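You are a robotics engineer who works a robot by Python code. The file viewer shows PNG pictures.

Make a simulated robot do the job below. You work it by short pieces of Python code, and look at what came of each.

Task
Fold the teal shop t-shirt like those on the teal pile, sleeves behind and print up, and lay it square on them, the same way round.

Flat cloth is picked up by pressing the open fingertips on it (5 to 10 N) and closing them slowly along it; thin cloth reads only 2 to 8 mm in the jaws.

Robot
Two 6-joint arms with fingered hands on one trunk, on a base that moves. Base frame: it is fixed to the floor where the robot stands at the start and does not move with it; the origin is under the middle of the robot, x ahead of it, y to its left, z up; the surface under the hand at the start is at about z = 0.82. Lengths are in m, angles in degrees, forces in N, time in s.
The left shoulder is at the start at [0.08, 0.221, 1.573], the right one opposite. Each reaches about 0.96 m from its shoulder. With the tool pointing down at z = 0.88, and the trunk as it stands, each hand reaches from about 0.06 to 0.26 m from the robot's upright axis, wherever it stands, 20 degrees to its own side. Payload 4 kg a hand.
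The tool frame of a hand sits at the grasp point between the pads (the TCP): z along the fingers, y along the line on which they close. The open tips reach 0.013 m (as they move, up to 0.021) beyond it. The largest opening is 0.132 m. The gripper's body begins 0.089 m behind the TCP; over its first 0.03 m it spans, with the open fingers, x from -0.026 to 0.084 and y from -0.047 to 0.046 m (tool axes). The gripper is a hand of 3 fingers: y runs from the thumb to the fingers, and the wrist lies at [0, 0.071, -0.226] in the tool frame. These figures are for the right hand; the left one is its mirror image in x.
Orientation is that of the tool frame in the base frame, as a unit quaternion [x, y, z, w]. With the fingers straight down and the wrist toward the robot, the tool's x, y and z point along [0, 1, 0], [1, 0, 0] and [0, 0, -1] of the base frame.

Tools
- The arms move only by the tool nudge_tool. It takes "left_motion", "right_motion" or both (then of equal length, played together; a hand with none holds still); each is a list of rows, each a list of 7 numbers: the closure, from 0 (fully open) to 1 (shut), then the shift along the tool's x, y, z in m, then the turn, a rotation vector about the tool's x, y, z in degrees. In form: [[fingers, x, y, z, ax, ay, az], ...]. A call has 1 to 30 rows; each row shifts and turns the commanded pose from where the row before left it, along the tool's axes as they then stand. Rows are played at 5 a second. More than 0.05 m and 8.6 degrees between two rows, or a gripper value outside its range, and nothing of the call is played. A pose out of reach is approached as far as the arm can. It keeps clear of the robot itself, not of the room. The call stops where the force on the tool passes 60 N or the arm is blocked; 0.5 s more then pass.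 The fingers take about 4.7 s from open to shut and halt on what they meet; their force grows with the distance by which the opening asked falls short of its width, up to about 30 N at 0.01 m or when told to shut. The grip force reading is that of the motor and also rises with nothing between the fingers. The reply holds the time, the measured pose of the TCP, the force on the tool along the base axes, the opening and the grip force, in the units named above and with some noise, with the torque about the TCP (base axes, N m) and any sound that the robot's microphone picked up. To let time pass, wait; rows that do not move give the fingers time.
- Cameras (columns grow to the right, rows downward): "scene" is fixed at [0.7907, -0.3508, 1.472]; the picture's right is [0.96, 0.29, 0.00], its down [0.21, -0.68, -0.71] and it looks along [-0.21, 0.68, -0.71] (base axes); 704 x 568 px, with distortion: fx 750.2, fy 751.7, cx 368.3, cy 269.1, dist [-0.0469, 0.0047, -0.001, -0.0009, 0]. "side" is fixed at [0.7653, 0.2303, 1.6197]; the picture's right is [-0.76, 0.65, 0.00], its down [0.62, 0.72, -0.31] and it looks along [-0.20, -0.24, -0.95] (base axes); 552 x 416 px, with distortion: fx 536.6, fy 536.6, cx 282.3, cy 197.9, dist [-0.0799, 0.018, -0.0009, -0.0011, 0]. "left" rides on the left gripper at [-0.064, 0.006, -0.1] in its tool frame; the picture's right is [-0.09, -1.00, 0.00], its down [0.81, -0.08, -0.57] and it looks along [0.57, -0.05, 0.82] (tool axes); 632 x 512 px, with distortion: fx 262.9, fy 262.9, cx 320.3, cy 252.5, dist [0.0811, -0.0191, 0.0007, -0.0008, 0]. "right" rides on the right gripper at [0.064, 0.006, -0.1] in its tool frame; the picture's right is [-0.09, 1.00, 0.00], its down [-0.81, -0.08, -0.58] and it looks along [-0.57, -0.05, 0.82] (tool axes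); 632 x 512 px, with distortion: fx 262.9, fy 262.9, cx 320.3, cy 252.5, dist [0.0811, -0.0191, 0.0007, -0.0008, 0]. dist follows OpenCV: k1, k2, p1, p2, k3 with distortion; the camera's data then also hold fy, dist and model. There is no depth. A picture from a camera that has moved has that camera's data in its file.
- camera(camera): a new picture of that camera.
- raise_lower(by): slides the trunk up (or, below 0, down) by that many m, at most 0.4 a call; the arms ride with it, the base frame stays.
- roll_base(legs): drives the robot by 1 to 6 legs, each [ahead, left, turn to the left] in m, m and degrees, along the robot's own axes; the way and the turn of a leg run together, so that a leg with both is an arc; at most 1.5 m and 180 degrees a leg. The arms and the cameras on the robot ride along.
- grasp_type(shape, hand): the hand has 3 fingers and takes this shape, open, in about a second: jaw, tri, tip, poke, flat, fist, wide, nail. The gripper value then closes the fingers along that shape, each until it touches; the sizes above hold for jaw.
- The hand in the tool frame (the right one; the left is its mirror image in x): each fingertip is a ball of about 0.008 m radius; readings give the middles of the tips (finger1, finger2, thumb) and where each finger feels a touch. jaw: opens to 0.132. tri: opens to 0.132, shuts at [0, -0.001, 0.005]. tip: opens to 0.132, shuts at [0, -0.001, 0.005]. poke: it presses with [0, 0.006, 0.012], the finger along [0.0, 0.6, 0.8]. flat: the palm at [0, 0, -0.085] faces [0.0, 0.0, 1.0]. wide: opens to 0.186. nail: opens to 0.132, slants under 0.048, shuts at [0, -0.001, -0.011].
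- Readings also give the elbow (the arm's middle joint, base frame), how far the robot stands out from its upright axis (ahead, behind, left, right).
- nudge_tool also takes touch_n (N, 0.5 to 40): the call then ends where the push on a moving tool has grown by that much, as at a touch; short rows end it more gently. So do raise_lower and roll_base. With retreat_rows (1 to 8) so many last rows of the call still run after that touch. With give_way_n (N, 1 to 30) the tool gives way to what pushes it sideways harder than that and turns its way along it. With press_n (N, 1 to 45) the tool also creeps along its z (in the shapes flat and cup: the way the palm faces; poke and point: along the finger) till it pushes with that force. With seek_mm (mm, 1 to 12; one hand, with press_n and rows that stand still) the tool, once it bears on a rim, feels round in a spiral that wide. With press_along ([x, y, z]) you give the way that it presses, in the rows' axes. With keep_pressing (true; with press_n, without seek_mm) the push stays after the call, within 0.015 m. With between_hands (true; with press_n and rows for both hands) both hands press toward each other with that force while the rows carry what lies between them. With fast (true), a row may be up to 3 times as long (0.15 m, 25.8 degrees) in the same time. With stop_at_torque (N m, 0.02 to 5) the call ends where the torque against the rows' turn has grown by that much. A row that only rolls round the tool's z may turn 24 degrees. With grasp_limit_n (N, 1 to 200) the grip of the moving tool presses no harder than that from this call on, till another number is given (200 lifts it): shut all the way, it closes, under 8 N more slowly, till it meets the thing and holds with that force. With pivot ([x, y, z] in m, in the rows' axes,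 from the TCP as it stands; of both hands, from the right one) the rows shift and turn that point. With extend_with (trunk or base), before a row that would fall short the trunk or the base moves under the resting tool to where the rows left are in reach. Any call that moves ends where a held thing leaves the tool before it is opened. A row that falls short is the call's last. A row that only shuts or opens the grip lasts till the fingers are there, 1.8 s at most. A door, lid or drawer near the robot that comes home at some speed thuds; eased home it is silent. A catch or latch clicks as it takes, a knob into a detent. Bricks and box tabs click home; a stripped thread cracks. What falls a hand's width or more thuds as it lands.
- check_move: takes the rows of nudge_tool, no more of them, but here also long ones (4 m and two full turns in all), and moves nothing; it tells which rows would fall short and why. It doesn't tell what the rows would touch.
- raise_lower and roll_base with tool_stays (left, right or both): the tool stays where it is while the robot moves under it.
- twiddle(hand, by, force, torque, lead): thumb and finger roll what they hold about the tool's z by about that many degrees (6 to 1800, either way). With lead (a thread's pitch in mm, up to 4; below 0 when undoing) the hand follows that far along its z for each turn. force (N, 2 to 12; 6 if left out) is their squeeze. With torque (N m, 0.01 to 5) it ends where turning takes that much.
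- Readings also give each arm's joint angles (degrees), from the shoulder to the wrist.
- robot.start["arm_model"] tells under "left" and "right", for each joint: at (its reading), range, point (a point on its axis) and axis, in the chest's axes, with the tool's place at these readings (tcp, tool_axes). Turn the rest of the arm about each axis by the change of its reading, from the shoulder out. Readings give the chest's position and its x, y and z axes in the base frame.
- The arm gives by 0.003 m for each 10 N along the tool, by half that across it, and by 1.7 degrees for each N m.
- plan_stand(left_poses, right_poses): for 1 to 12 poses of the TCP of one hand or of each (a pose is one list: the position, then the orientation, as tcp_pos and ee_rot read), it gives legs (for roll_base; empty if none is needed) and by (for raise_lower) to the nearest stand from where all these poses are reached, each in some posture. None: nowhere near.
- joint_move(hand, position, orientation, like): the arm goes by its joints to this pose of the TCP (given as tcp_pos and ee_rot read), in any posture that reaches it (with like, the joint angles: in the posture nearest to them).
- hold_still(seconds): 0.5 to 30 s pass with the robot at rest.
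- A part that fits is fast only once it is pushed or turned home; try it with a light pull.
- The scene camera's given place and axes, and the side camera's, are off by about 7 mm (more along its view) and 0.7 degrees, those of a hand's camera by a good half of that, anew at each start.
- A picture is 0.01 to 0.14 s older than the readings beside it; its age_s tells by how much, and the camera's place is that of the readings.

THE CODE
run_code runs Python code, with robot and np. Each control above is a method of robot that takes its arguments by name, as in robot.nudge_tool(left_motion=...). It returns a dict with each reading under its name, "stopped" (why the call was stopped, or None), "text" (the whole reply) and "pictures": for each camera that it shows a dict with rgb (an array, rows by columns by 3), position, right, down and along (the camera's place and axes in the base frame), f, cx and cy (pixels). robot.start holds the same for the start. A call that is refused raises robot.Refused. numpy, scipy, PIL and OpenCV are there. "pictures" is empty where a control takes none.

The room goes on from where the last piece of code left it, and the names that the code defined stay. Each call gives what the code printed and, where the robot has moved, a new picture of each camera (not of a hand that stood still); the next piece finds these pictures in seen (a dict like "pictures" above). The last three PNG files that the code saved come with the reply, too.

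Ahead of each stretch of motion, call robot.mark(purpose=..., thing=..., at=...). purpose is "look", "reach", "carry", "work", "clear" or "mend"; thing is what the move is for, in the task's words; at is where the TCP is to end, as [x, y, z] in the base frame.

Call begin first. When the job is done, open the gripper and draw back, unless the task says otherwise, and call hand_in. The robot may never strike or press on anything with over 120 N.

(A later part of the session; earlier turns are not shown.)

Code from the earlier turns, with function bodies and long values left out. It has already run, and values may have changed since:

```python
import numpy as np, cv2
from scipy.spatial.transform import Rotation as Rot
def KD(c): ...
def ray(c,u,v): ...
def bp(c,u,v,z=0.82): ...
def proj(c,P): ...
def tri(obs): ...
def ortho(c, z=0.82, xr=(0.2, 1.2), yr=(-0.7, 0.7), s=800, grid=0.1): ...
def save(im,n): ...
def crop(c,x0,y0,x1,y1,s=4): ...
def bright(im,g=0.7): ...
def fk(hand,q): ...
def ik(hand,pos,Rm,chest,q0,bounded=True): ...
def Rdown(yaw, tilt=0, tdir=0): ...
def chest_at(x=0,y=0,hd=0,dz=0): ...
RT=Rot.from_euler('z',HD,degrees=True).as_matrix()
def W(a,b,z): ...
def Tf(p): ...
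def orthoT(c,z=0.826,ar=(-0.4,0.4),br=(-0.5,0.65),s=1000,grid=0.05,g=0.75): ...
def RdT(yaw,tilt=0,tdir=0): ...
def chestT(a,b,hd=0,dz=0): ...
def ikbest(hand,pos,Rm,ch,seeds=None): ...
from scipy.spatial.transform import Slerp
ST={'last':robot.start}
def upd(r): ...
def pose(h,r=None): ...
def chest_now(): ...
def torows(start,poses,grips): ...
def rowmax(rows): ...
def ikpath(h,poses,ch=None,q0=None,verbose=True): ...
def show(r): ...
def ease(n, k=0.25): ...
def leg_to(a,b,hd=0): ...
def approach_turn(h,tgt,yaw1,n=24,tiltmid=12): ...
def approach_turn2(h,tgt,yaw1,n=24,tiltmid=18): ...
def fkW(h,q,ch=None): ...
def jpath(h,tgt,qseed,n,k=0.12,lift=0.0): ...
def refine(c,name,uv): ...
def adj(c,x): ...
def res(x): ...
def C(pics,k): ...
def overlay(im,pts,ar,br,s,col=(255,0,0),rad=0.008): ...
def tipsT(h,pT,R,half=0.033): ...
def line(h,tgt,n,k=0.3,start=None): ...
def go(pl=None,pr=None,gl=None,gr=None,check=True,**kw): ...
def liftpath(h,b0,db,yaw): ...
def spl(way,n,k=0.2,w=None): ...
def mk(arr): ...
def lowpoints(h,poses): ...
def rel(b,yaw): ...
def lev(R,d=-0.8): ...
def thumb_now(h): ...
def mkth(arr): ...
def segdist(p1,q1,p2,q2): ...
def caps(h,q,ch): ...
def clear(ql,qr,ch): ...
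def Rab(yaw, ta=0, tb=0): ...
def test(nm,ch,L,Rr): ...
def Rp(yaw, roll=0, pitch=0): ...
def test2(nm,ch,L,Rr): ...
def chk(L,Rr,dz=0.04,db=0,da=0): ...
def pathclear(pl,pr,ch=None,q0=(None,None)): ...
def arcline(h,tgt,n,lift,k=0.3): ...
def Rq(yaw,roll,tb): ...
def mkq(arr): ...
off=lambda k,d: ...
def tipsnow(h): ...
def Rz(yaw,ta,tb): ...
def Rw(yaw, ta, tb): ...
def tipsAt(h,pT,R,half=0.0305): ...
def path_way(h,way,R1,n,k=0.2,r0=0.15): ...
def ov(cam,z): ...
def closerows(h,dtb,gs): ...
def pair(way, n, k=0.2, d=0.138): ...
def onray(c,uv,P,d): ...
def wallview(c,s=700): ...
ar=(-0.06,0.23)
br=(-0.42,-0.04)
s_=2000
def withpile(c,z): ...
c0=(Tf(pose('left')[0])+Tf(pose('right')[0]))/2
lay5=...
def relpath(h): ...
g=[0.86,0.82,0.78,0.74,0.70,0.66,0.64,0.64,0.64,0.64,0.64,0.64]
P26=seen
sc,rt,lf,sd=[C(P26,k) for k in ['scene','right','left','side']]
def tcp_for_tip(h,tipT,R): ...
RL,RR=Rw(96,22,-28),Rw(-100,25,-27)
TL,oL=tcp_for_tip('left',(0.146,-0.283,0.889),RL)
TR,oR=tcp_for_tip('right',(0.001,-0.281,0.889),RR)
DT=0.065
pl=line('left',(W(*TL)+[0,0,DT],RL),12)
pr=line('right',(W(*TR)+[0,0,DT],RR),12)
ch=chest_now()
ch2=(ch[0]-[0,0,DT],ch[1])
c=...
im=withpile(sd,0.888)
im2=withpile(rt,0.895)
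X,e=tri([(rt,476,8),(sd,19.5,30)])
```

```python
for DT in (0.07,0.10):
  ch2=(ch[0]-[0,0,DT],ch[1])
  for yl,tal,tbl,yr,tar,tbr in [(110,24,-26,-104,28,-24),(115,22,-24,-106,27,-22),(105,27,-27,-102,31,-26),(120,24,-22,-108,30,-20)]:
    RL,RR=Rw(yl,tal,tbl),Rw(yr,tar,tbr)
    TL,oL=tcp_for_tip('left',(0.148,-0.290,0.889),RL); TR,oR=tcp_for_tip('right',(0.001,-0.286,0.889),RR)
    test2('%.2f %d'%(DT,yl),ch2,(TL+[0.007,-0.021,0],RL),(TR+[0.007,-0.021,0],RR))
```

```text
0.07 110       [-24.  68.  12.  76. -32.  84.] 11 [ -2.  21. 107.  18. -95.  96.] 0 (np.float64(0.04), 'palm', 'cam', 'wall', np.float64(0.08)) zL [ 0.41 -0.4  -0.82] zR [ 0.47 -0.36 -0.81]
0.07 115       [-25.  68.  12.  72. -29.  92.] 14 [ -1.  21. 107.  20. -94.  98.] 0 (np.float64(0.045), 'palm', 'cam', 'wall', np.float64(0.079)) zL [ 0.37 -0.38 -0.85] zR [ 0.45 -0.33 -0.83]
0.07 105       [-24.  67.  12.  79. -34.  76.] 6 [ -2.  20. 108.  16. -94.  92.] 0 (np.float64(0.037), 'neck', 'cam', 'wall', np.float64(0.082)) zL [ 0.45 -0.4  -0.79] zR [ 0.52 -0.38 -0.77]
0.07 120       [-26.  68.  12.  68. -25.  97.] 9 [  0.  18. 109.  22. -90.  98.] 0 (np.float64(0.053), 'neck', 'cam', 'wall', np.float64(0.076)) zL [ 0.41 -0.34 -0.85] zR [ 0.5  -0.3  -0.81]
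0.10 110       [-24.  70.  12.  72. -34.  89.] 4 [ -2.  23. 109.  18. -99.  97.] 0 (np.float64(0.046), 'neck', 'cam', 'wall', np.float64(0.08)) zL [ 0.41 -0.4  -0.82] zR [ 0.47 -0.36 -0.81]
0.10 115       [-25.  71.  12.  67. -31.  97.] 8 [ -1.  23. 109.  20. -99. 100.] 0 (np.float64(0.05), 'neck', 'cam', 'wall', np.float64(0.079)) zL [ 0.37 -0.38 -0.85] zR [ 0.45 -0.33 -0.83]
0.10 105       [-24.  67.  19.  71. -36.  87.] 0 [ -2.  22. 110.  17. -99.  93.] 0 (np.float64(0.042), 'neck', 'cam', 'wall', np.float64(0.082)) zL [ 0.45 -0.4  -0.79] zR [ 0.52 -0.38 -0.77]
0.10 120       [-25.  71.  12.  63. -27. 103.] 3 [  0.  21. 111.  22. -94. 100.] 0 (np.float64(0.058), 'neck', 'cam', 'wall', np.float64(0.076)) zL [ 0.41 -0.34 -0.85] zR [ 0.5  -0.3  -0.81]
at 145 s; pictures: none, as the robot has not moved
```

```python
DT=0.11; ch2=(ch[0]-[0,0,DT],ch[1])
RL,RR=Rw(105,28,-27),Rw(-102,29,-26)
TL,oL=tcp_for_tip('left',(0.148,-0.290,0.889),RL); TR,oR=tcp_for_tip('right',(0.001,-0.286,0.889),RR)
print(oL,oR)
test2('end',ch2,(TL+[0.007,-0.021,0],RL),(TR+[0.007,-0.021,0],RR))
H=DT+0.018
pl=line('left',(W(*TL)+[0,0,H],RL),12); pr=line('right',(W(*TR)+[0,0,H],RR),12)
ql,qr=pathclear(pl,pr)
c=robot.check_move(left_motion=torows(pose('left'),pl+[(W(*(TL+[0,0,DT])),RL),(W(*(TL+[0.007,-0.021,DT])),RL)],0.64),right_motion=torows(pose('right'),pr+[(W(*(TR+[0,0,DT])),RR),(W(*(TR+[0.007,-0.021,DT])),RR)],0.64)); print(c['text'][:300])
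if 'every row is in reach' in c['text']:
    robot.mark(purpose='reach',thing='folded teal t-shirt (both shoulders, to smooth it)',at=[float(x) for x in W(*TL)])
    r=go(pl,pr,0.64,0.64)
    r=upd(robot.raise_lower(by=-DT)); show(r)
    print(tipsnow('left'));print(tipsnow('right'))
```

```text
[[ 0.021   0.0107  0.0063]
 [ 0.      0.      0.    ]
 [ 0.0246 -0.045   0.0391]] [[-0.0006 -0.0593  0.0265]
 [-0.0216 -0.0602  0.0142]
 [ 0.      0.      0.    ]]
end            [-24.  63.  27.  65. -37.  94.] 0 [  -3.   24.  109.   16. -102.   95.] 0 (np.float64(0.035), 'neck', 'cam', 'wall', np.float64(0.082)) zL [ 0.47 -0.4  -0.79] zR [ 0.48 -0.38 -0.79]
left err max 0.0 at 7 qmin [-23.  44.   0.  42.  56. -76.  89.] qmax [  1.  57.   0.  56.  77. -43. 105.] dqmax [3. 2. 0. 3. 3. 4. 2.]
right err max 0.0 at 11 qmin [ -35.   25.    0.   83.   -6. -104.   97.] qmax [ -5.  35.   0. 111.  15. -94. 117.] dqmax [4. 2. 0. 4. 3. 1. 2.]
   least clearance (np.float64(0.022), 'palm', 'cam') row 0 wall 0.084
every row is in reach
left fingertips at the last pose, as now bent (base frame): [[0.795, -0.434, 1.004], [0.773, -0.441, 0.998], [0.789, -0.49, 1.036]]
right fingertips at the last pose, as now bent (base frame): [[0.617, -0.472, 1.026], [0.597, -0.469, 1.014], [0.628, -0.414, 0.999]]
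t 149.1 stopped None
  left T [ 0.1638 -0.3078  1.0399] z-axis [ 0.47 -0.4  -0.79] yaw 106.0 F [0.8, 3.3, -2.1] w 0.0459 g 0.2 q [-23.1, 56.1, 0.0, 44.9, 54.9, -43.6, 106.8]
     tips [[-0.0121, 0.0317, 0.0054], [0.0123, 0.0313, 0.0048], [-0.0002, -0.032, 0.0036]]
  right T [-0.0077 -0.3153  1.031 ] z-axis [ 0.49 -0.38 -0.78] yaw -101.2 F [-1.2, -0.8, 1.1] w 0.0462 g 0.0 q [-5.6, 24.5, 0.0, 113.1, 14.8, -104.4, 97.5]
     tips [[0.0121, 0.0306, 0.0051], [-0.0122, 0.0311, 0.005], [0.0002, -0.0332, 0.0035]]
  base [-0.6592 -0.1226] 0.40000000000000036 chest z 1.3316
t 151.1 stopped None
  left T [ 0.1626 -0.3077  0.931 ] z-axis [ 0.47 -0.4  -0.79] yaw 105.9 F [0.8, 3.3, -1.7] w 0.0459 g 0.1 q [-23.1, 56.0, 0.0, 45.3, 54.6, -43.8, 107.2]
     tips [[-0.0121, 0.0317, 0.0054], [0.0123, 0.0313, 0.0048], [-0.0002, -0.032, 0.0036]]
  right T [-0.0079 -0.3157  0.9218] z-axis [ 0.49 -0.38 -0.78] yaw -101.1 F [-1.2, -0.7, 1.3] w 0.0462 g 0.1 q [-5.5, 24.7, 0.0, 113.1, 14.9, -104.6, 97.5]
     tips [[0.0121, 0.0306, 0.0051], [-0.0122, 0.0311, 0.005], [0.0002, -0.0332, 0.0035]]
  base [-0.6593 -0.1225] 0.40000000000000036 chest z 1.2212
[[ 0.1681 -0.279   0.9129]
 [ 0.1471 -0.2897  0.9067]
 [ 0.1718 -0.3348  0.9457]]
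[[-0.0006 -0.3457  0.9345]
 [-0.0215 -0.3467  0.922 ]
 [ 0.     -0.2864  0.908 ]]
at 151 s; pictures: scene, right, left, side
```

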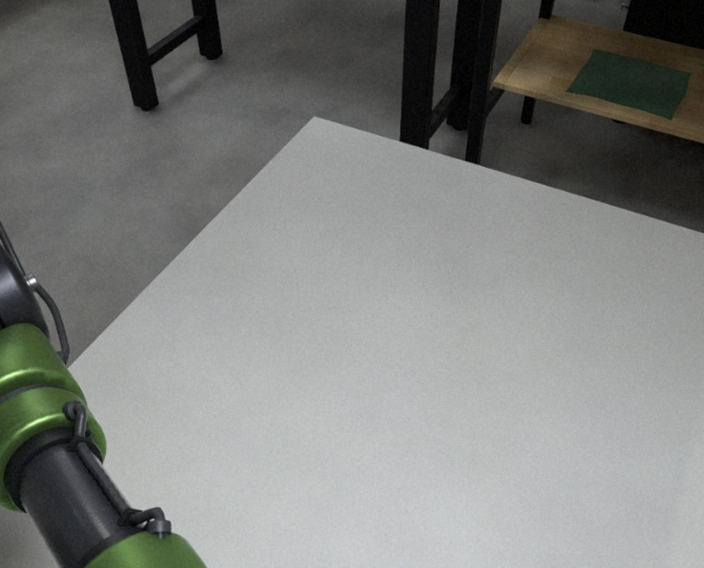

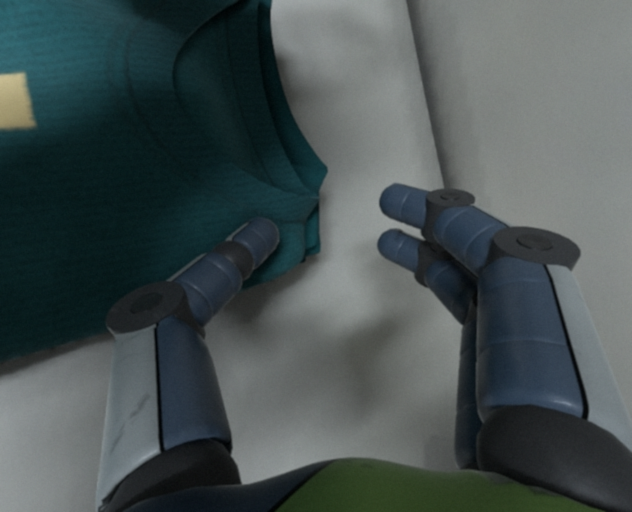

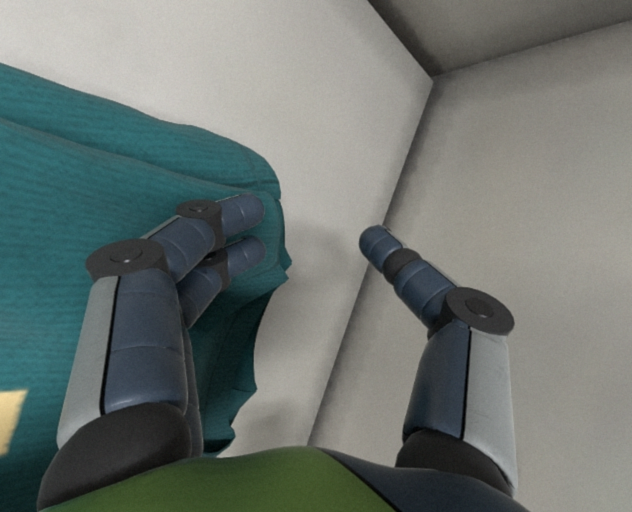

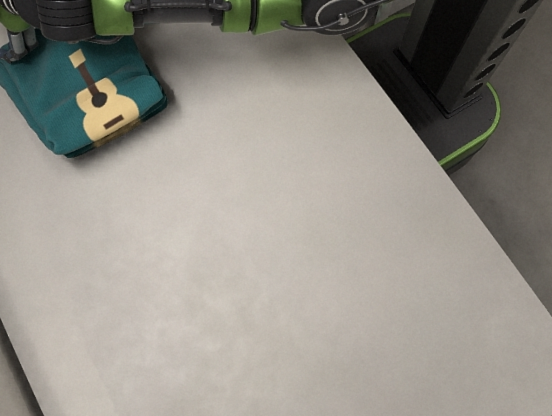

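```python
P27=seen
F0={h:np.array(ST['last'][h+'_contact_force']) for h in ['left','right']}
def shift(h,dT,n,k=0.3):
    p,R=pose(h); return line(h,(p+RT@np.array(dT),R),n,k)
r=go(shift('left',(0,0,-0.014),3)+shift('left',(0,0,-0.014),1)*2,shift('right',(0,0,-0.016),3)+shift('right',(0,0,-0.016),1)*2,0.64,0.64)
for h in ['left','right']: print(h,np.array(r.get(h+'_mean force',r[h+'_contact_force']))-F0[h],tipsnow(h)[:,2].min()-0.008)
```

```text
t 152.9 stopped None
  left T [ 0.1627 -0.3075  0.9178] z-axis [ 0.46 -0.4  -0.79] yaw 105.9 F [0.3, 3.5, 2.2] w 0.0456 g 0.0 q [-23.1, 56.0, 0.0, 42.9, 56.5, -42.6, 104.5]
     tips [[-0.0115, 0.0304, 0.0047], [0.0123, 0.0313, 0.0048], [-0.0002, -0.032, 0.0036]]
  right T [-0.0072 -0.3146  0.909 ] z-axis [ 0.5  -0.38 -0.78] yaw -101.2 F [-0.7, -0.5, 9.5] w 0.0465 g 0.1 q [-5.4, 23.3, 0.0, 112.4, 15.1, -102.1, 97.1]
     tips [[0.0121, 0.0306, 0.0051], [-0.0122, 0.0311, 0.005], [0.0, -0.0309, 0.0032]]
  base [-0.6593 -0.1225] 0.40000000000000036 chest z 1.2213
left [-0.27  0.23  3.22] 0.8855306388263587
right [1.01 0.49 7.59] 0.8883564493403356
at 153 s; pictures: scene, right, left, side
```

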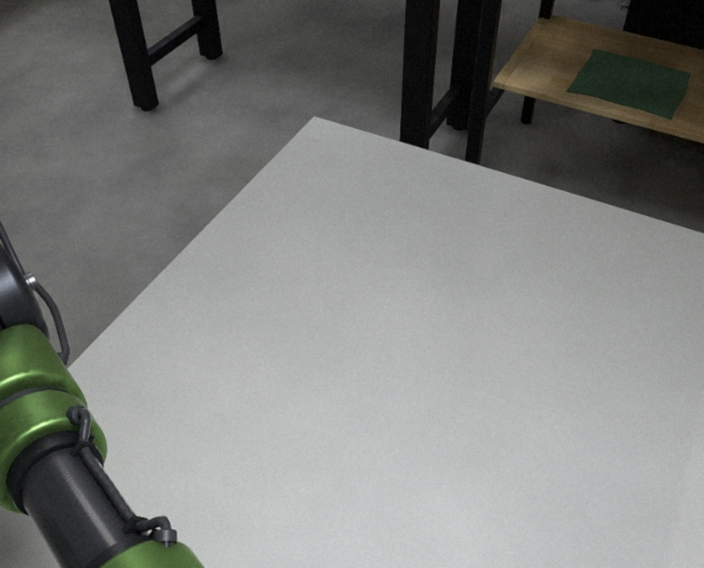

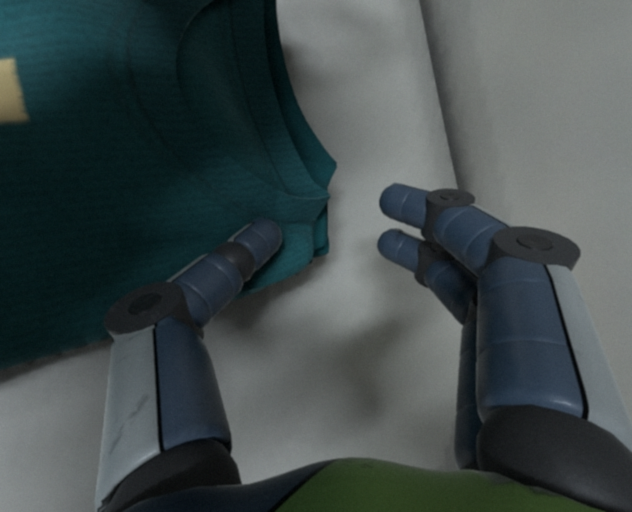

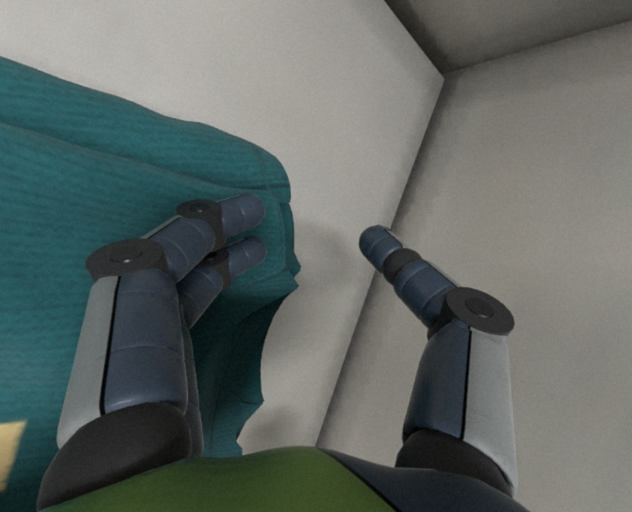

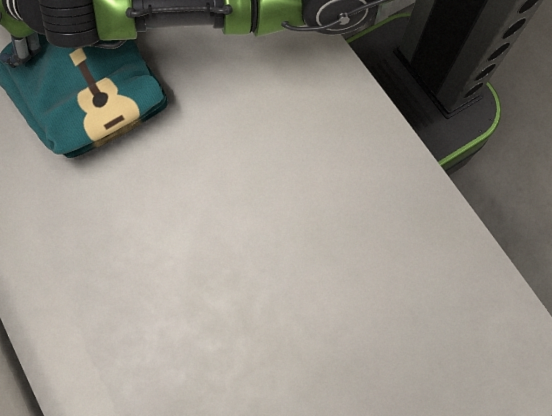

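```python
pics={}
for k in ['scene','side','left','right']:
    pics[k]=robot.camera(camera=k)['pictures'][k]
cs=C(pics,'side'); cc=C(pics,'scene')
print(ar,br,s_)
save(np.hstack([withpile(cs,0.89),withpile(cc,0.89)]),'a.png')
save(bright(pics['scene']['rgb']),'b.png')
save(np.hstack([bright(pics['left']['rgb']),bright(pics['right']['rgb'])]),'c.png')
```

```text
(-0.06, 0.23) (-0.42, -0.04) 2000
at 153 s; pictures: a.png, b.png, c.png
```

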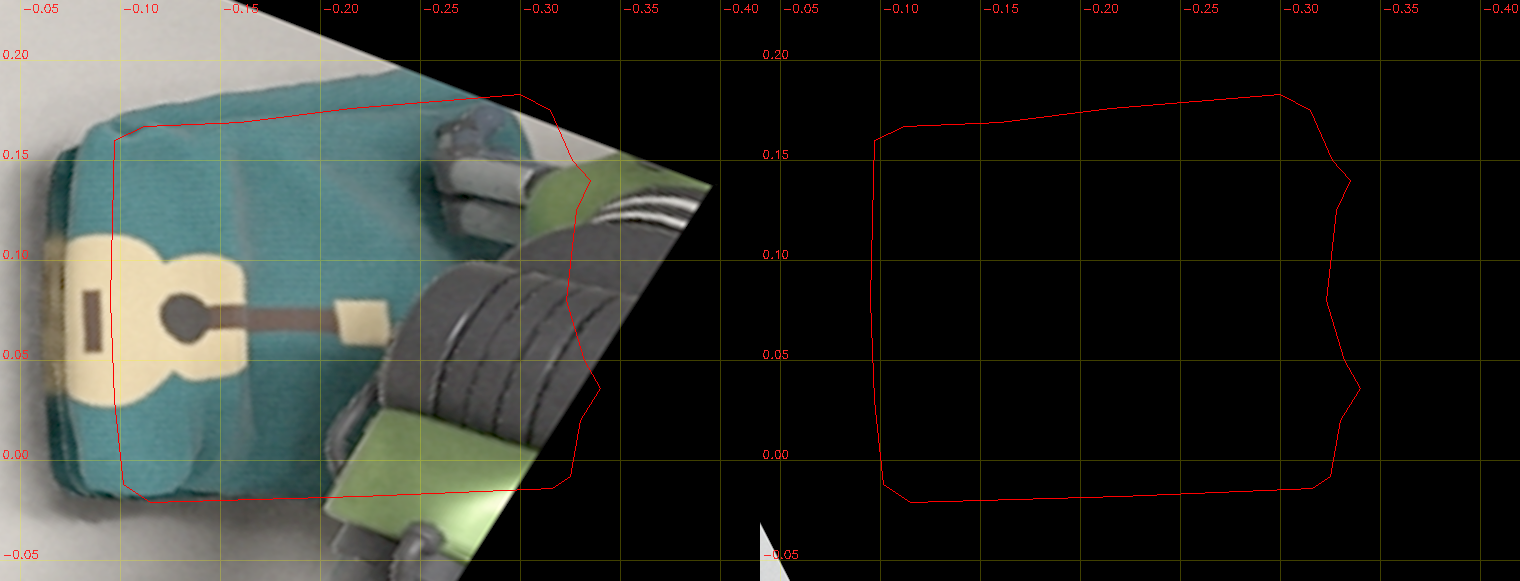

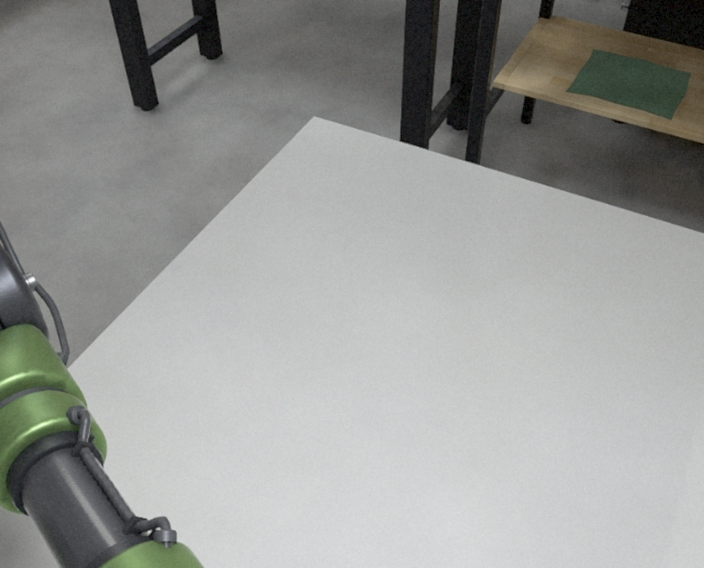

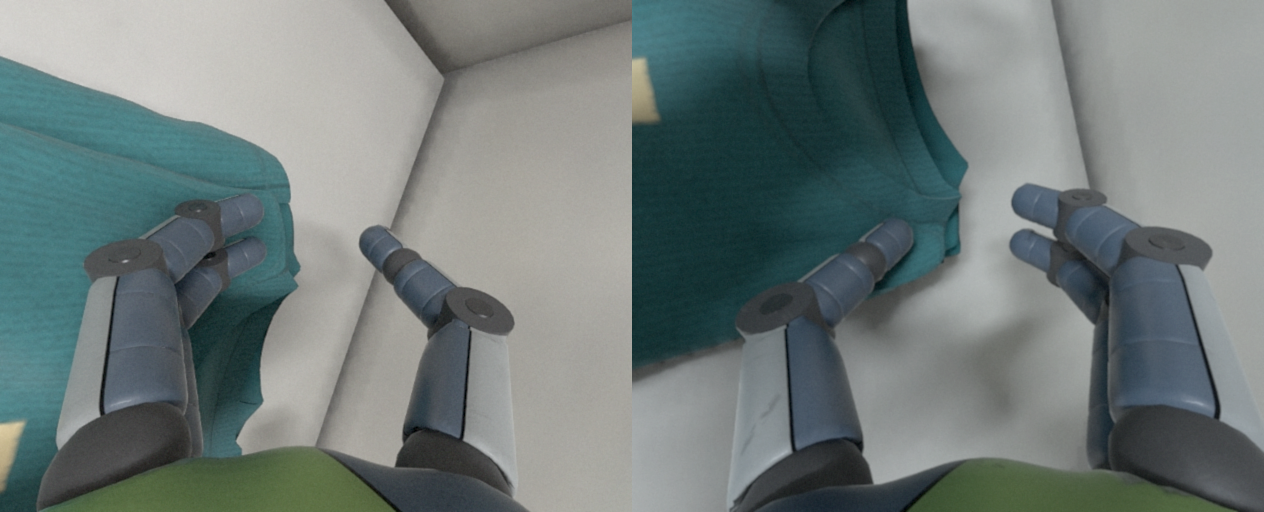

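```python
pL,RL=pose('left'); pR,RR=pose('right')
def wp(p,R,ds): return [(p+RT@np.array(d),R) for d in ds]
pl=wp(pL,RL,[(0,0,0.0005),(0.0003,-0.001,0.001),(0.001,-0.004,0.001),(0.0022,-0.007,0.001),(0.0035,-0.010,0.001)])
pr=wp(pR,RR,[(0,0,0.002),(0.0003,-0.001,0.0035),(0.001,-0.004,0.0035),(0.0022,-0.007,0.0035),(0.0035,-0.010,0.0035)])
robot.mark(purpose='work',thing='folded teal t-shirt: smooth it toward the collar',at=[float(x) for x in pL+RT@np.array((0.007,-0.02,0.001))])
r=go(pl,pr,0.64,0.64)
pics=r['pictures']
print(pics.keys())
for h in ['left','right']: print(h,np.array(r[h+'_contact_force'])-F0[h], tipsnow(h))
for k in ['side','left','right']:
    if k not in pics: pics[k]=robot.camera(camera=k)['pictures'][k]
cs=C(pics,'side')
save(withpile(cs,0.89),'a.png')
save(np.hstack([bright(pics['left']['rgb']),bright(pics['right']['rgb'])]),'c.png')
```

```text
t 155.0 stopped None
  left T [ 0.1659 -0.3168  0.9179] z-axis [ 0.46 -0.4  -0.79] yaw 106.0 F [0.3, 4.1, -0.1] w 0.0477 g 0.1 q [-23.7, 58.2, 0.0, 38.8, 57.8, -41.0, 102.6]
     tips [[-0.0119, 0.0321, 0.0056], [0.0119, 0.0337, 0.0048], [-0.0002, -0.032, 0.0036]]
  right T [-0.0042 -0.3232  0.9108] z-axis [ 0.49 -0.38 -0.79] yaw -100.9 F [-2.2, 1.2, 6.5] w 0.0486 g 0.1 q [-4.2, 23.9, 0.0, 111.9, 15.9, -102.8, 96.2]
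     tips [[0.0121, 0.0306, 0.0051], [-0.0122, 0.0311, 0.005], [0.0001, -0.0354, 0.0041]]
  base [-0.6593 -0.1225] 0.40000000000000036 chest z 1.2212
dict_keys([])
left [-0.5  0.8  1.6] [[ 0.1712 -0.2879  0.8994]
 [ 0.1501 -0.2966  0.8925]
 [ 0.1751 -0.3439  0.9325]]
right [-1.   1.9  5.2] [[ 0.0031 -0.3532  0.9232]
 [-0.0177 -0.3542  0.9108]
 [ 0.0042 -0.292   0.8959]]
at 156 s; pictures: scene, right, left, side, a.png, c.png
```

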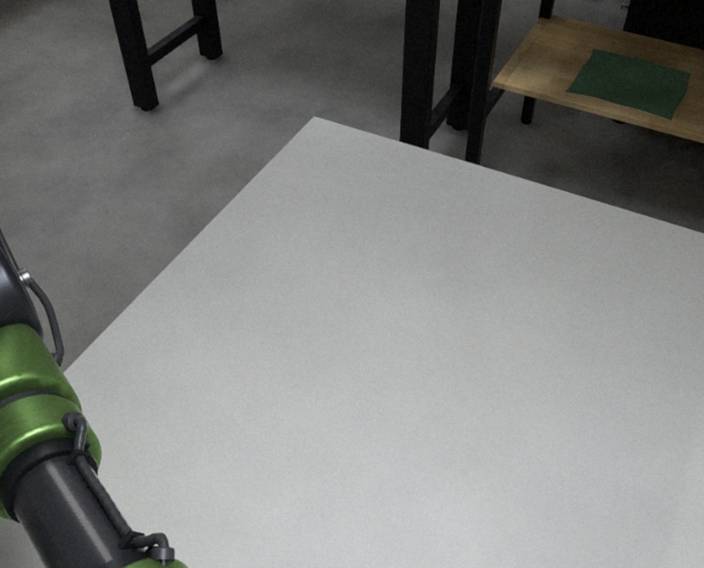

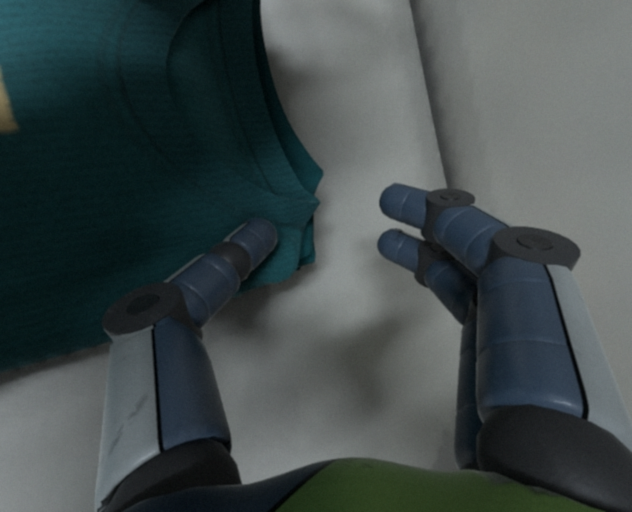

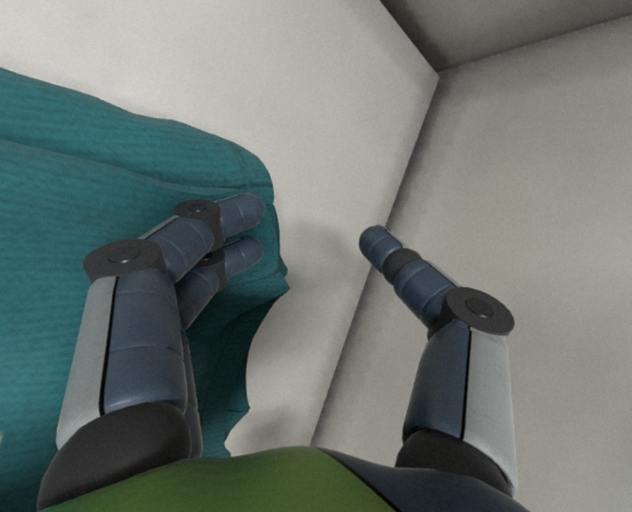

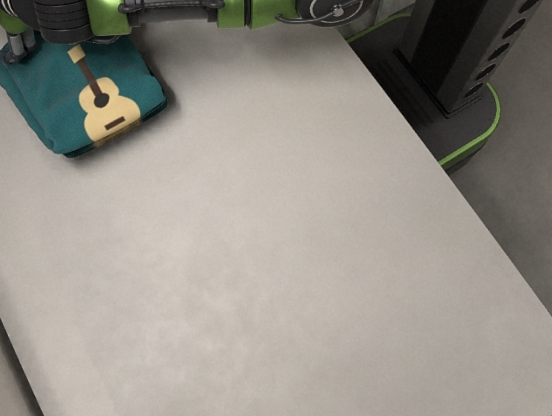

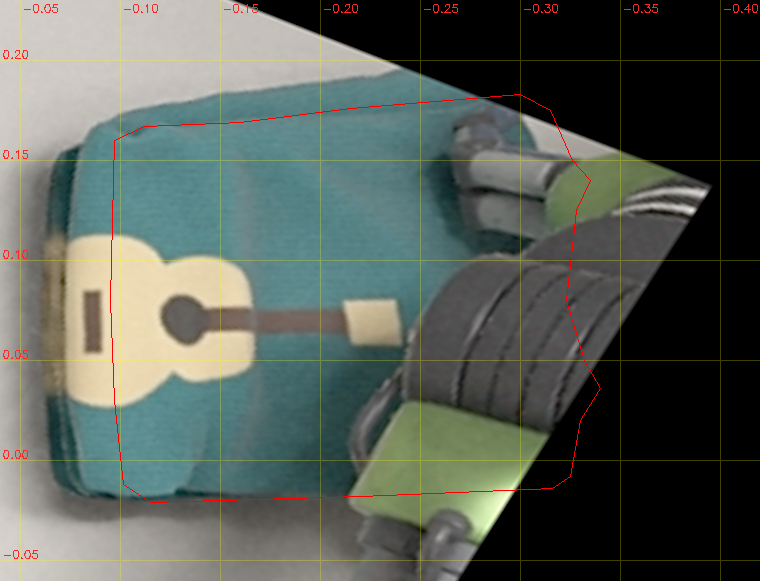

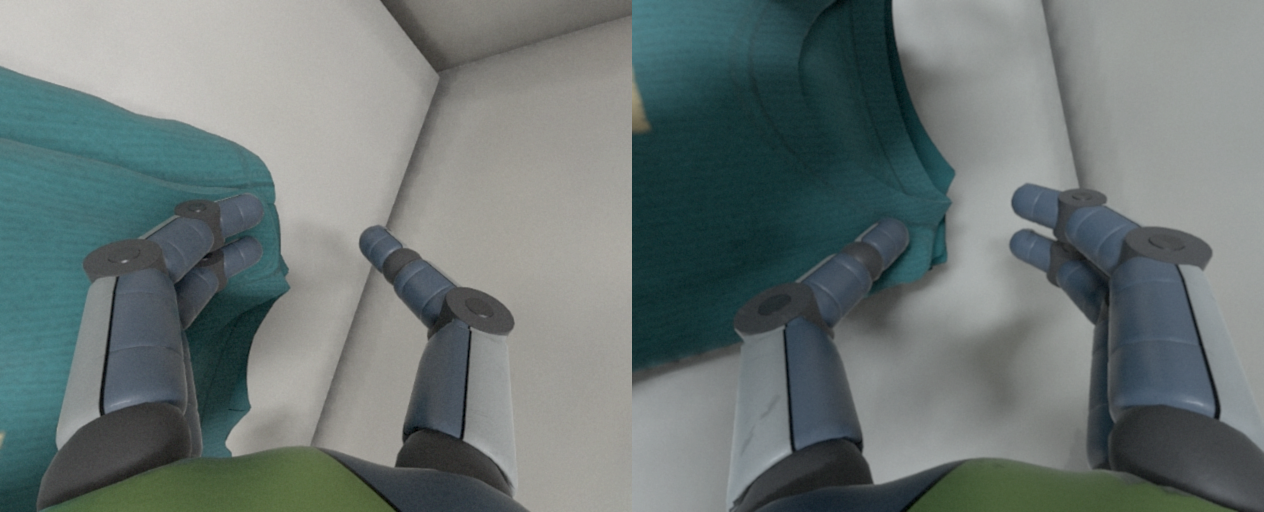

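```python
pL,RL=pose('left'); pR,RR=pose('right')
pl=wp(pL,RL,[(0.0007,-0.002,0.0),(0.0017,-0.005,0.0),(0.0028,-0.008,0.0),(0.0035,-0.011,0.0)])
pr=wp(pR,RR,[(0.0007,-0.002,0.0015),(0.0017,-0.005,0.0015),(0.0028,-0.009,0.0015),(0.0035,-0.012,0.0015)])
r=go(pl,pr,0.64,0.64)
for h in ['left','right']: print(h,np.array(r[h+'_contact_force'])-F0[h], tipsnow(h))
pics={}
for k in ['side','left','right']:
    pics[k]=robot.camera(camera=k)['pictures'][k]
cs=C(pics,'side')
save(withpile(cs,0.89),'a.png')
```

```text
t 157.4 stopped None
  left T [ 0.1707 -0.3293  0.9168] z-axis [ 0.47 -0.4  -0.79] yaw 106.0 F [1.3, 3.0, -1.1] w 0.0468 g 0.0 q [-24.5, 61.3, 0.0, 32.5, 60.8, -38.6, 98.7]
     tips [[-0.0119, 0.0321, 0.0056], [0.0117, 0.0318, 0.0051], [-0.0002, -0.032, 0.0036]]
  right T [-0.0003 -0.3376  0.9104] z-axis [ 0.49 -0.38 -0.78] yaw -101.1 F [-1.3, 0.2, 1.7] w 0.0468 g 0.1 q [-2.7, 24.3, 0.0, 111.4, 16.4, -103.1, 95.0]
     tips [[0.0121, 0.0306, 0.0051], [-0.0122, 0.0311, 0.005], [0.0001, -0.0327, 0.0038]]
  base [-0.6593 -0.1225] 0.40000000000000036 chest z 1.2212
left [ 0.5 -0.3  0.6] [[ 0.176  -0.3005  0.8982]
 [ 0.1557 -0.3109  0.8921]
 [ 0.1799 -0.3565  0.9315]]
right [-0.1  0.9  0.4] [[ 0.0069 -0.3675  0.9231]
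 [-0.0139 -0.3685  0.9106]
 [ 0.0075 -0.3088  0.8964]]
at 157 s; pictures: scene, right, left, side, a.png
```

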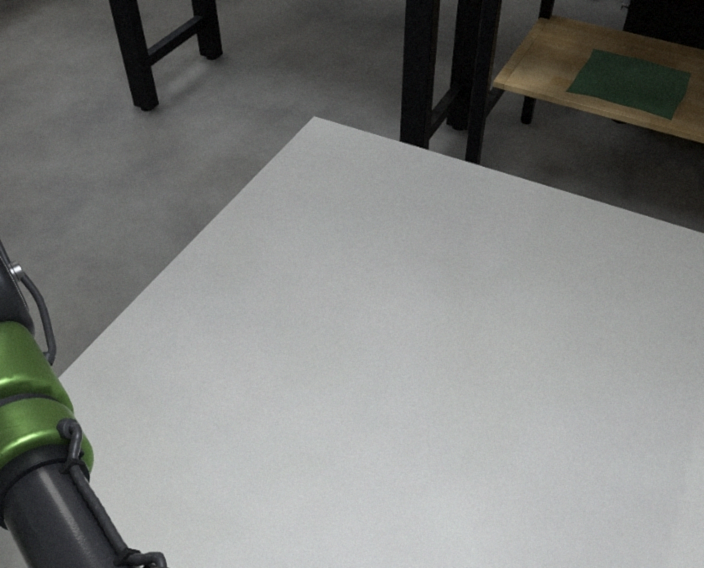

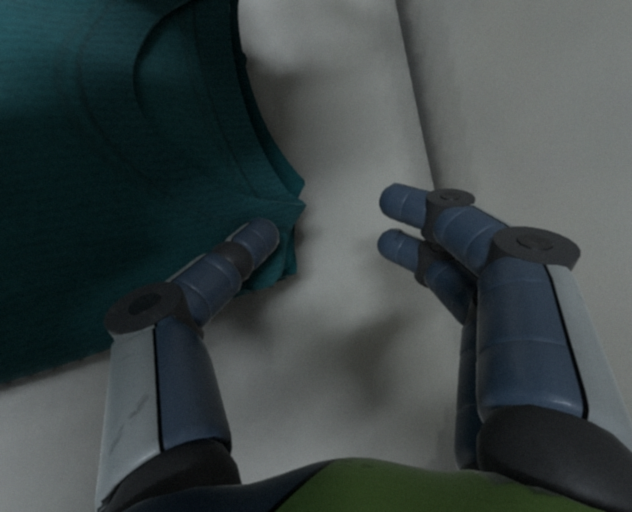

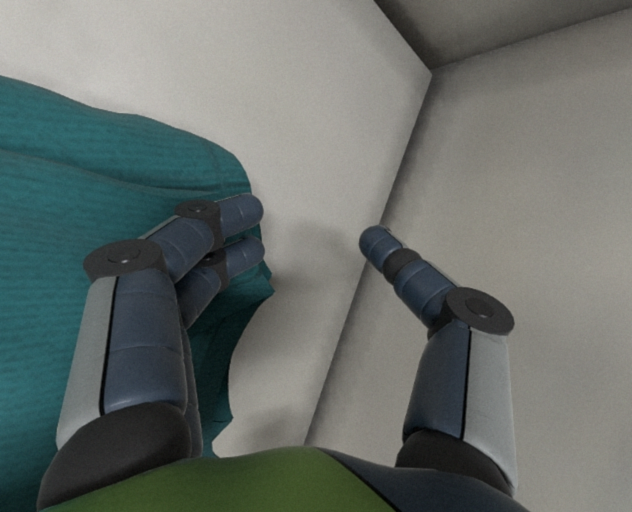

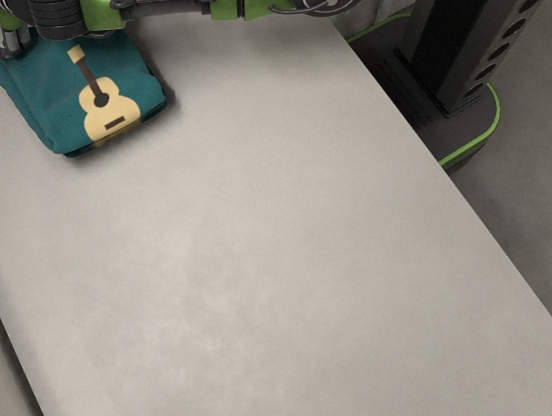

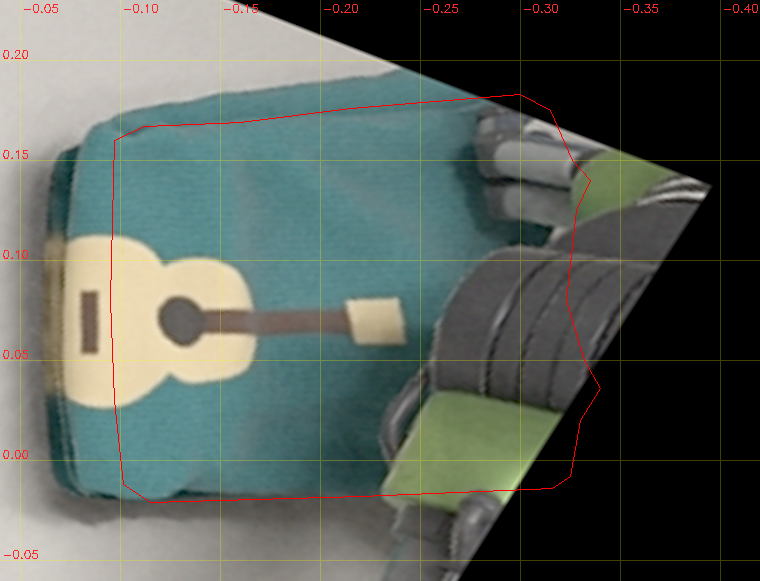

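```python
pL,RL=pose('left'); pR,RR=pose('right')
n=14
def bez(p0,p1,p2,R0,R1,n):
    sl=Slerp([0,1],Rot.from_matrix([R0,R1])); out=[]
    for s in ease(n,0.3):
        out.append(((1-s)**2*p0+2*s*(1-s)*p1+s*s*p2, sl(min(1,max(0,(s-0.15)/0.85))).as_matrix()))
    return out
pl=bez(pL,pL+RT@np.array([-0.01,0.01,0.13]),W(0.06,-0.06,1.07),RL,Rw(95,28,-22),n)
pr=bez(pR,pR+RT@np.array([-0.005,0.0,0.13]),W(-0.10,-0.29,1.06),RR,Rw(-95,35,-15),n)
ql,qr=pathclear(pl,pr)
gl=[0.64,0.64,0.64,0.62]+list(np.linspace(0.55,0,n-4))
a=dict(left_motion=torows(pose('left'),pl,gl),right_motion=torows(pose('right'),pr,gl))
print(robot.check_move(**a)['text'])
for x,y,g in zip(pl,pr,gl): print(Tf(x[0]),Tf(y[0]),round(g,2))
```

```text
left err max 0.0 at 4 qmin [-24.  45.   0.  30.  46. -90.  97.] qmax [ -3.  63.   0.  96.  62. -38. 121.] dqmax [3. 2. 0. 6. 4. 5. 5.]
right err max 36.1 at 13 qmin [  -4.   25.    0.  110.   16. -115.   95.] qmax [  -2.   32.    0.  137.   30. -103.  107.] dqmax [0. 2. 0. 3. 2. 3. 1.]
   least clearance (np.float64(0.037), 'neck', 'cam') row 0 wall 0.081
right hand would fall short: row 7, 8, 9, 10, 11, 12, 14 (row 7: joint 5 at its end (1 is at the shoulder); short by 0.017 m and 1.0 degrees; the last pose is in reach with the trunk moved by 0.1 m; with extend_with the robot looks for a place from which the rows are in reach)
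left fingertips at the last pose, as now bent (base frame): [[0.734, -0.149, 1.058], [0.713, -0.152, 1.049], [0.718, -0.208, 1.081]]
right fingertips at the last pose, as now bent (base frame): [[0.53, -0.411, 1.069], [0.51, -0.409, 1.055], [0.534, -0.349, 1.05]]
[ 0.1701 -0.3287  0.9231] [-0.0006 -0.3376  0.9167] 0.64
[ 0.1688 -0.3267  0.9346] [-0.0015 -0.3374  0.9282] 0.64
[ 0.1662 -0.3218  0.9507] [-0.0034 -0.3367  0.9442] 0.64
[ 0.1614 -0.3119  0.9704] [-0.0073 -0.3351  0.9638] 0.62
[ 0.1551 -0.2977  0.9887] [-0.0126 -0.3328  0.982 ] 0.55
[ 0.1473 -0.2794  1.0053] [-0.0194 -0.3296  0.9983] 0.49
[ 0.138  -0.257   1.0201] [-0.0278 -0.3257  1.0128] 0.43
[ 0.1272 -0.2305  1.0331] [-0.0376 -0.321   1.0255] 0.37
[ 0.1149 -0.1999  1.0444] [-0.0488 -0.3155  1.0363] 0.31
[ 0.1011 -0.1651  1.0539] [-0.0616 -0.3092  1.0454] 0.24
[ 0.0861 -0.1269  1.0615] [-0.0756 -0.3022  1.0525] 0.18
[ 0.0737 -0.0953  1.0662] [-0.0871 -0.2965  1.0567] 0.12
[ 0.0649 -0.0725  1.0688] [-0.0954 -0.2923  1.059 ] 0.06
[ 0.06 -0.06  1.07] [-0.1  -0.29  1.06] 0.0
at 157 s; pictures: scene, side
```

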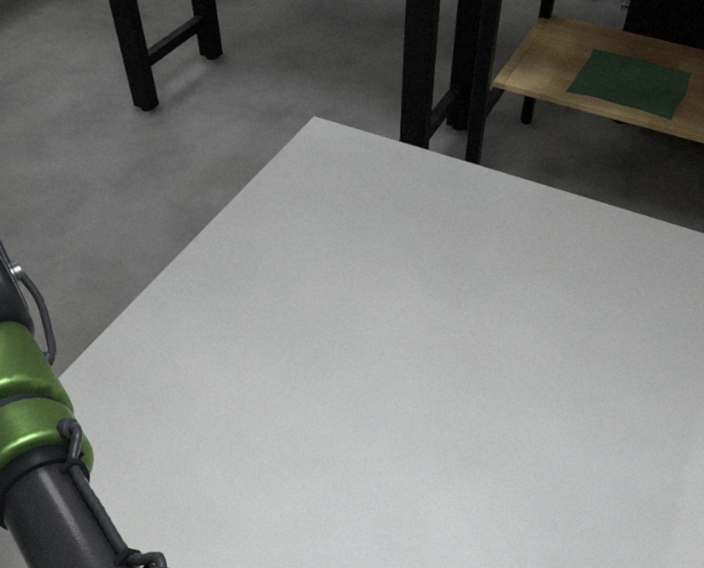

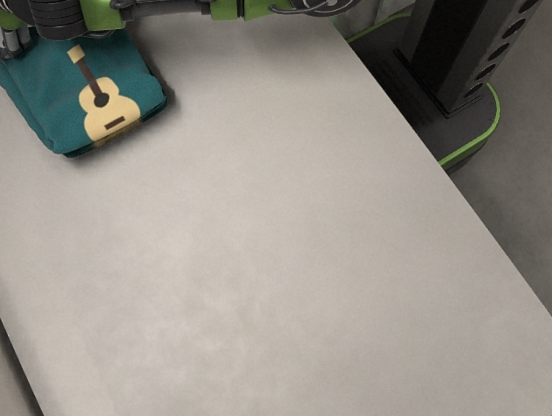

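```python
pL,RL=pose('left')
robot.mark(purpose='clear',thing='folded teal t-shirt on the pile',at=[float(x) for x in pL+np.array([0,0,0.15])])
r=upd(robot.raise_lower(by=0.15)); show(r)
pics={}
for k in ['side','left','right']:
    pics[k]=robot.camera(camera=k)['pictures'][k]
PU=pics
save(np.hstack([withpile(C(pics,'left'),0.895),withpile(C(pics,'right'),0.895)]),'a.png')
save(withpile(C(pics,'side'),0.895),'b.png')
```

```text
t 160.0 stopped None
  left T [ 0.1707 -0.3294  1.0656] z-axis [ 0.47 -0.4  -0.79] yaw 106.0 F [0.7, 3.2, -1.3] w 0.0468 g 0.0 q [-24.5, 60.9, 0.0, 33.0, 60.6, -38.6, 99.0]
     tips [[-0.0119, 0.0321, 0.0056], [0.0117, 0.0318, 0.0051], [-0.0002, -0.032, 0.0036]]
  right T [-0.0004 -0.338   1.0595] z-axis [ 0.49 -0.38 -0.78] yaw -101.1 F [-1.3, -0.4, 1.3] w 0.0468 g 0.1 q [-2.7, 24.1, 0.0, 111.5, 16.4, -103.1, 95.0]
     tips [[0.0121, 0.0306, 0.0051], [-0.0122, 0.0311, 0.005], [0.0001, -0.0327, 0.0038]]
  base [-0.6593 -0.1225] 0.40000000000000036 chest z 1.3712
at 160 s; pictures: scene, right, left, side, a.png, b.png
```

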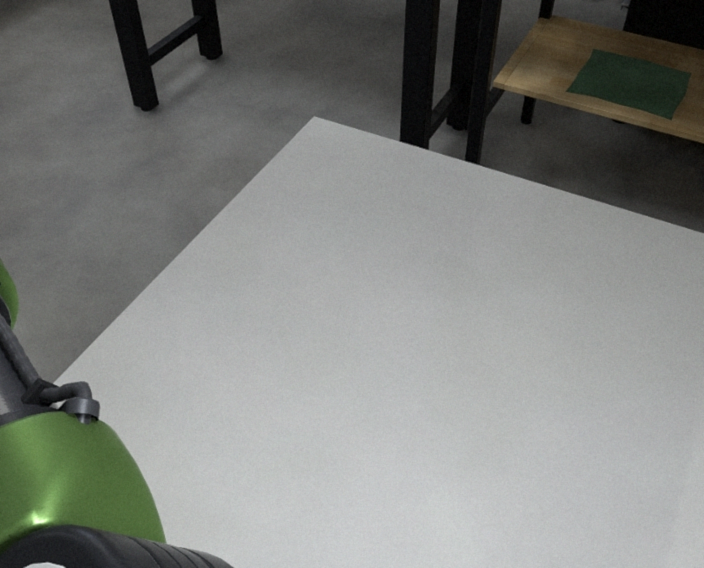

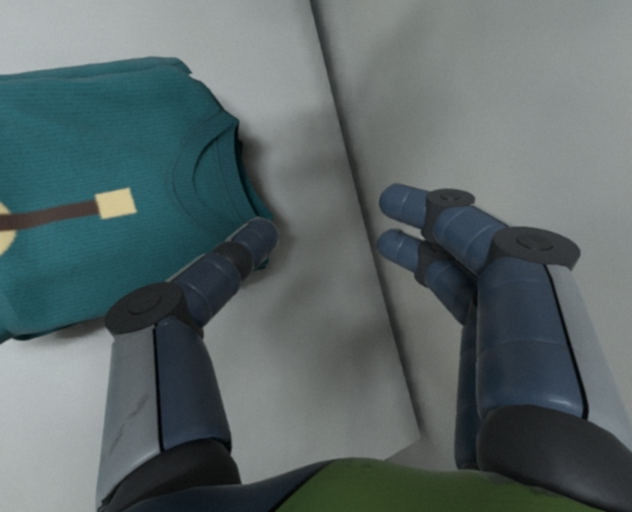

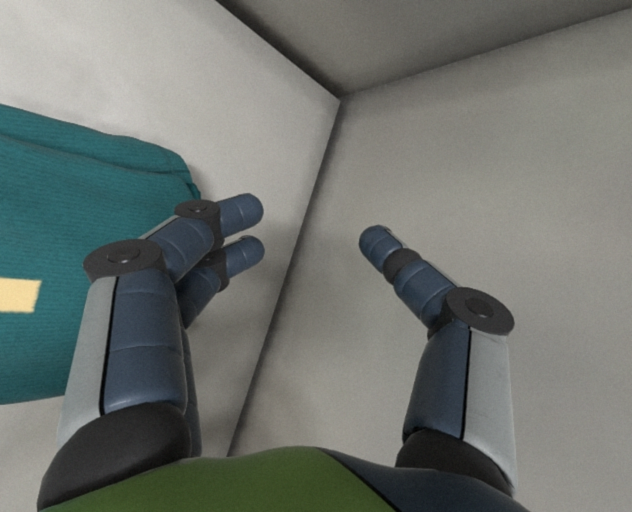

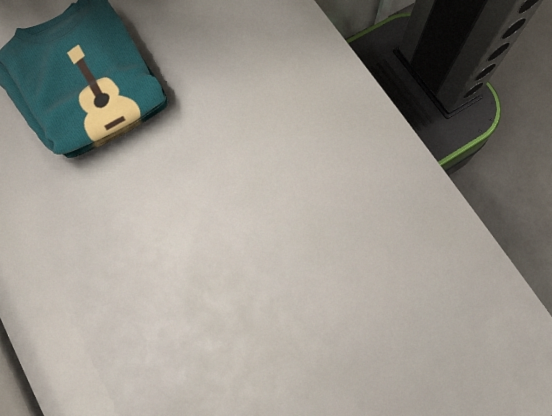

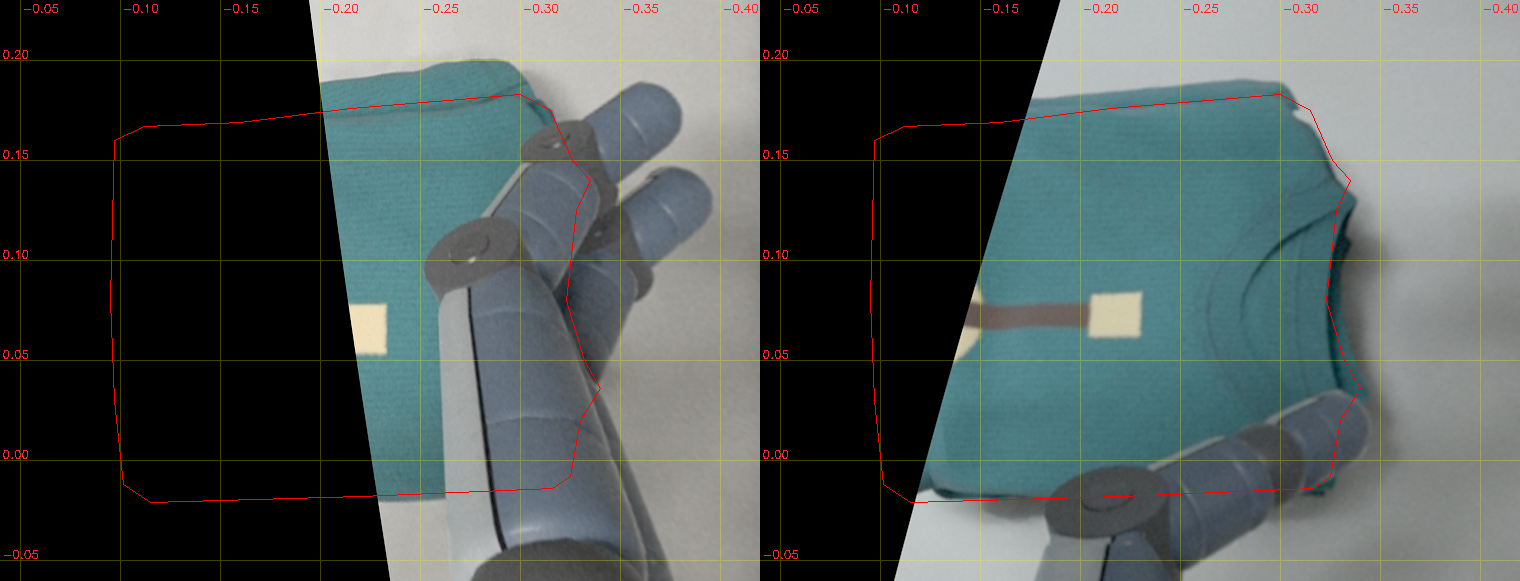

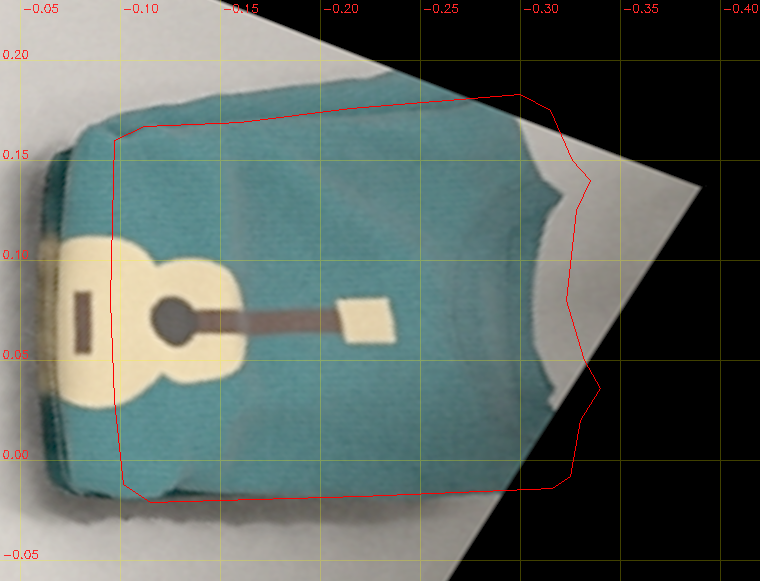

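```python
save(bright(crop(PU['side'],0,0,200,180,5)),'a.png')
save(bright(crop(PU['right'],0,30,320,360,3),0.6),'b.png')
pL,RL=pose('left'); pR,RR=pose('right')
n=12
pl=line('left',(W(-0.02,0.02,1.09),Rw(95,28,-22)),n)
pr=line('right',(W(-0.09,-0.25,1.04),Rw(-95,38,-12)),n)
ql,qr=pathclear(pl,pr)
gl=list(np.linspace(0.56,0,n))
a=dict(left_motion=torows(pose('left'),pl,gl),right_motion=torows(pose('right'),pr,gl))
print(robot.check_move(**a)['text'])
print(np.abs(np.array(a['left_motion'])).max(0))
```

```text
left err max 0.0 at 2 qmin [-24.  23.   0.  36.  51. -92. 100.] qmax [  7.  59.   0. 110.  62. -40. 114.] dqmax [ 4.  6.  0. 12.  4.  6.  6.]
right err max 0.0 at 10 qmin [  -9.    8.    0.  111.   17. -103.   95.] qmax [ -3.  24.   0. 128.  25. -95.  98.] dqmax [1. 2. 0. 2. 1. 1. 0.]
   least clearance (np.float64(0.04), 'neck', 'cam') row 0 wall 0.082
every row is in reach
left fingertips at the last pose, as now bent (base frame): [[0.669, -0.057, 1.079], [0.647, -0.06, 1.07], [0.653, -0.116, 1.102]]
right fingertips at the last pose, as now bent (base frame): [[0.546, -0.373, 1.049], [0.527, -0.371, 1.034], [0.551, -0.31, 1.032]]
[0.56   0.0053 0.0341 0.0259 0.4491 0.1078 1.3247]
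at 160 s; pictures: scene, side, a.png, b.png
```

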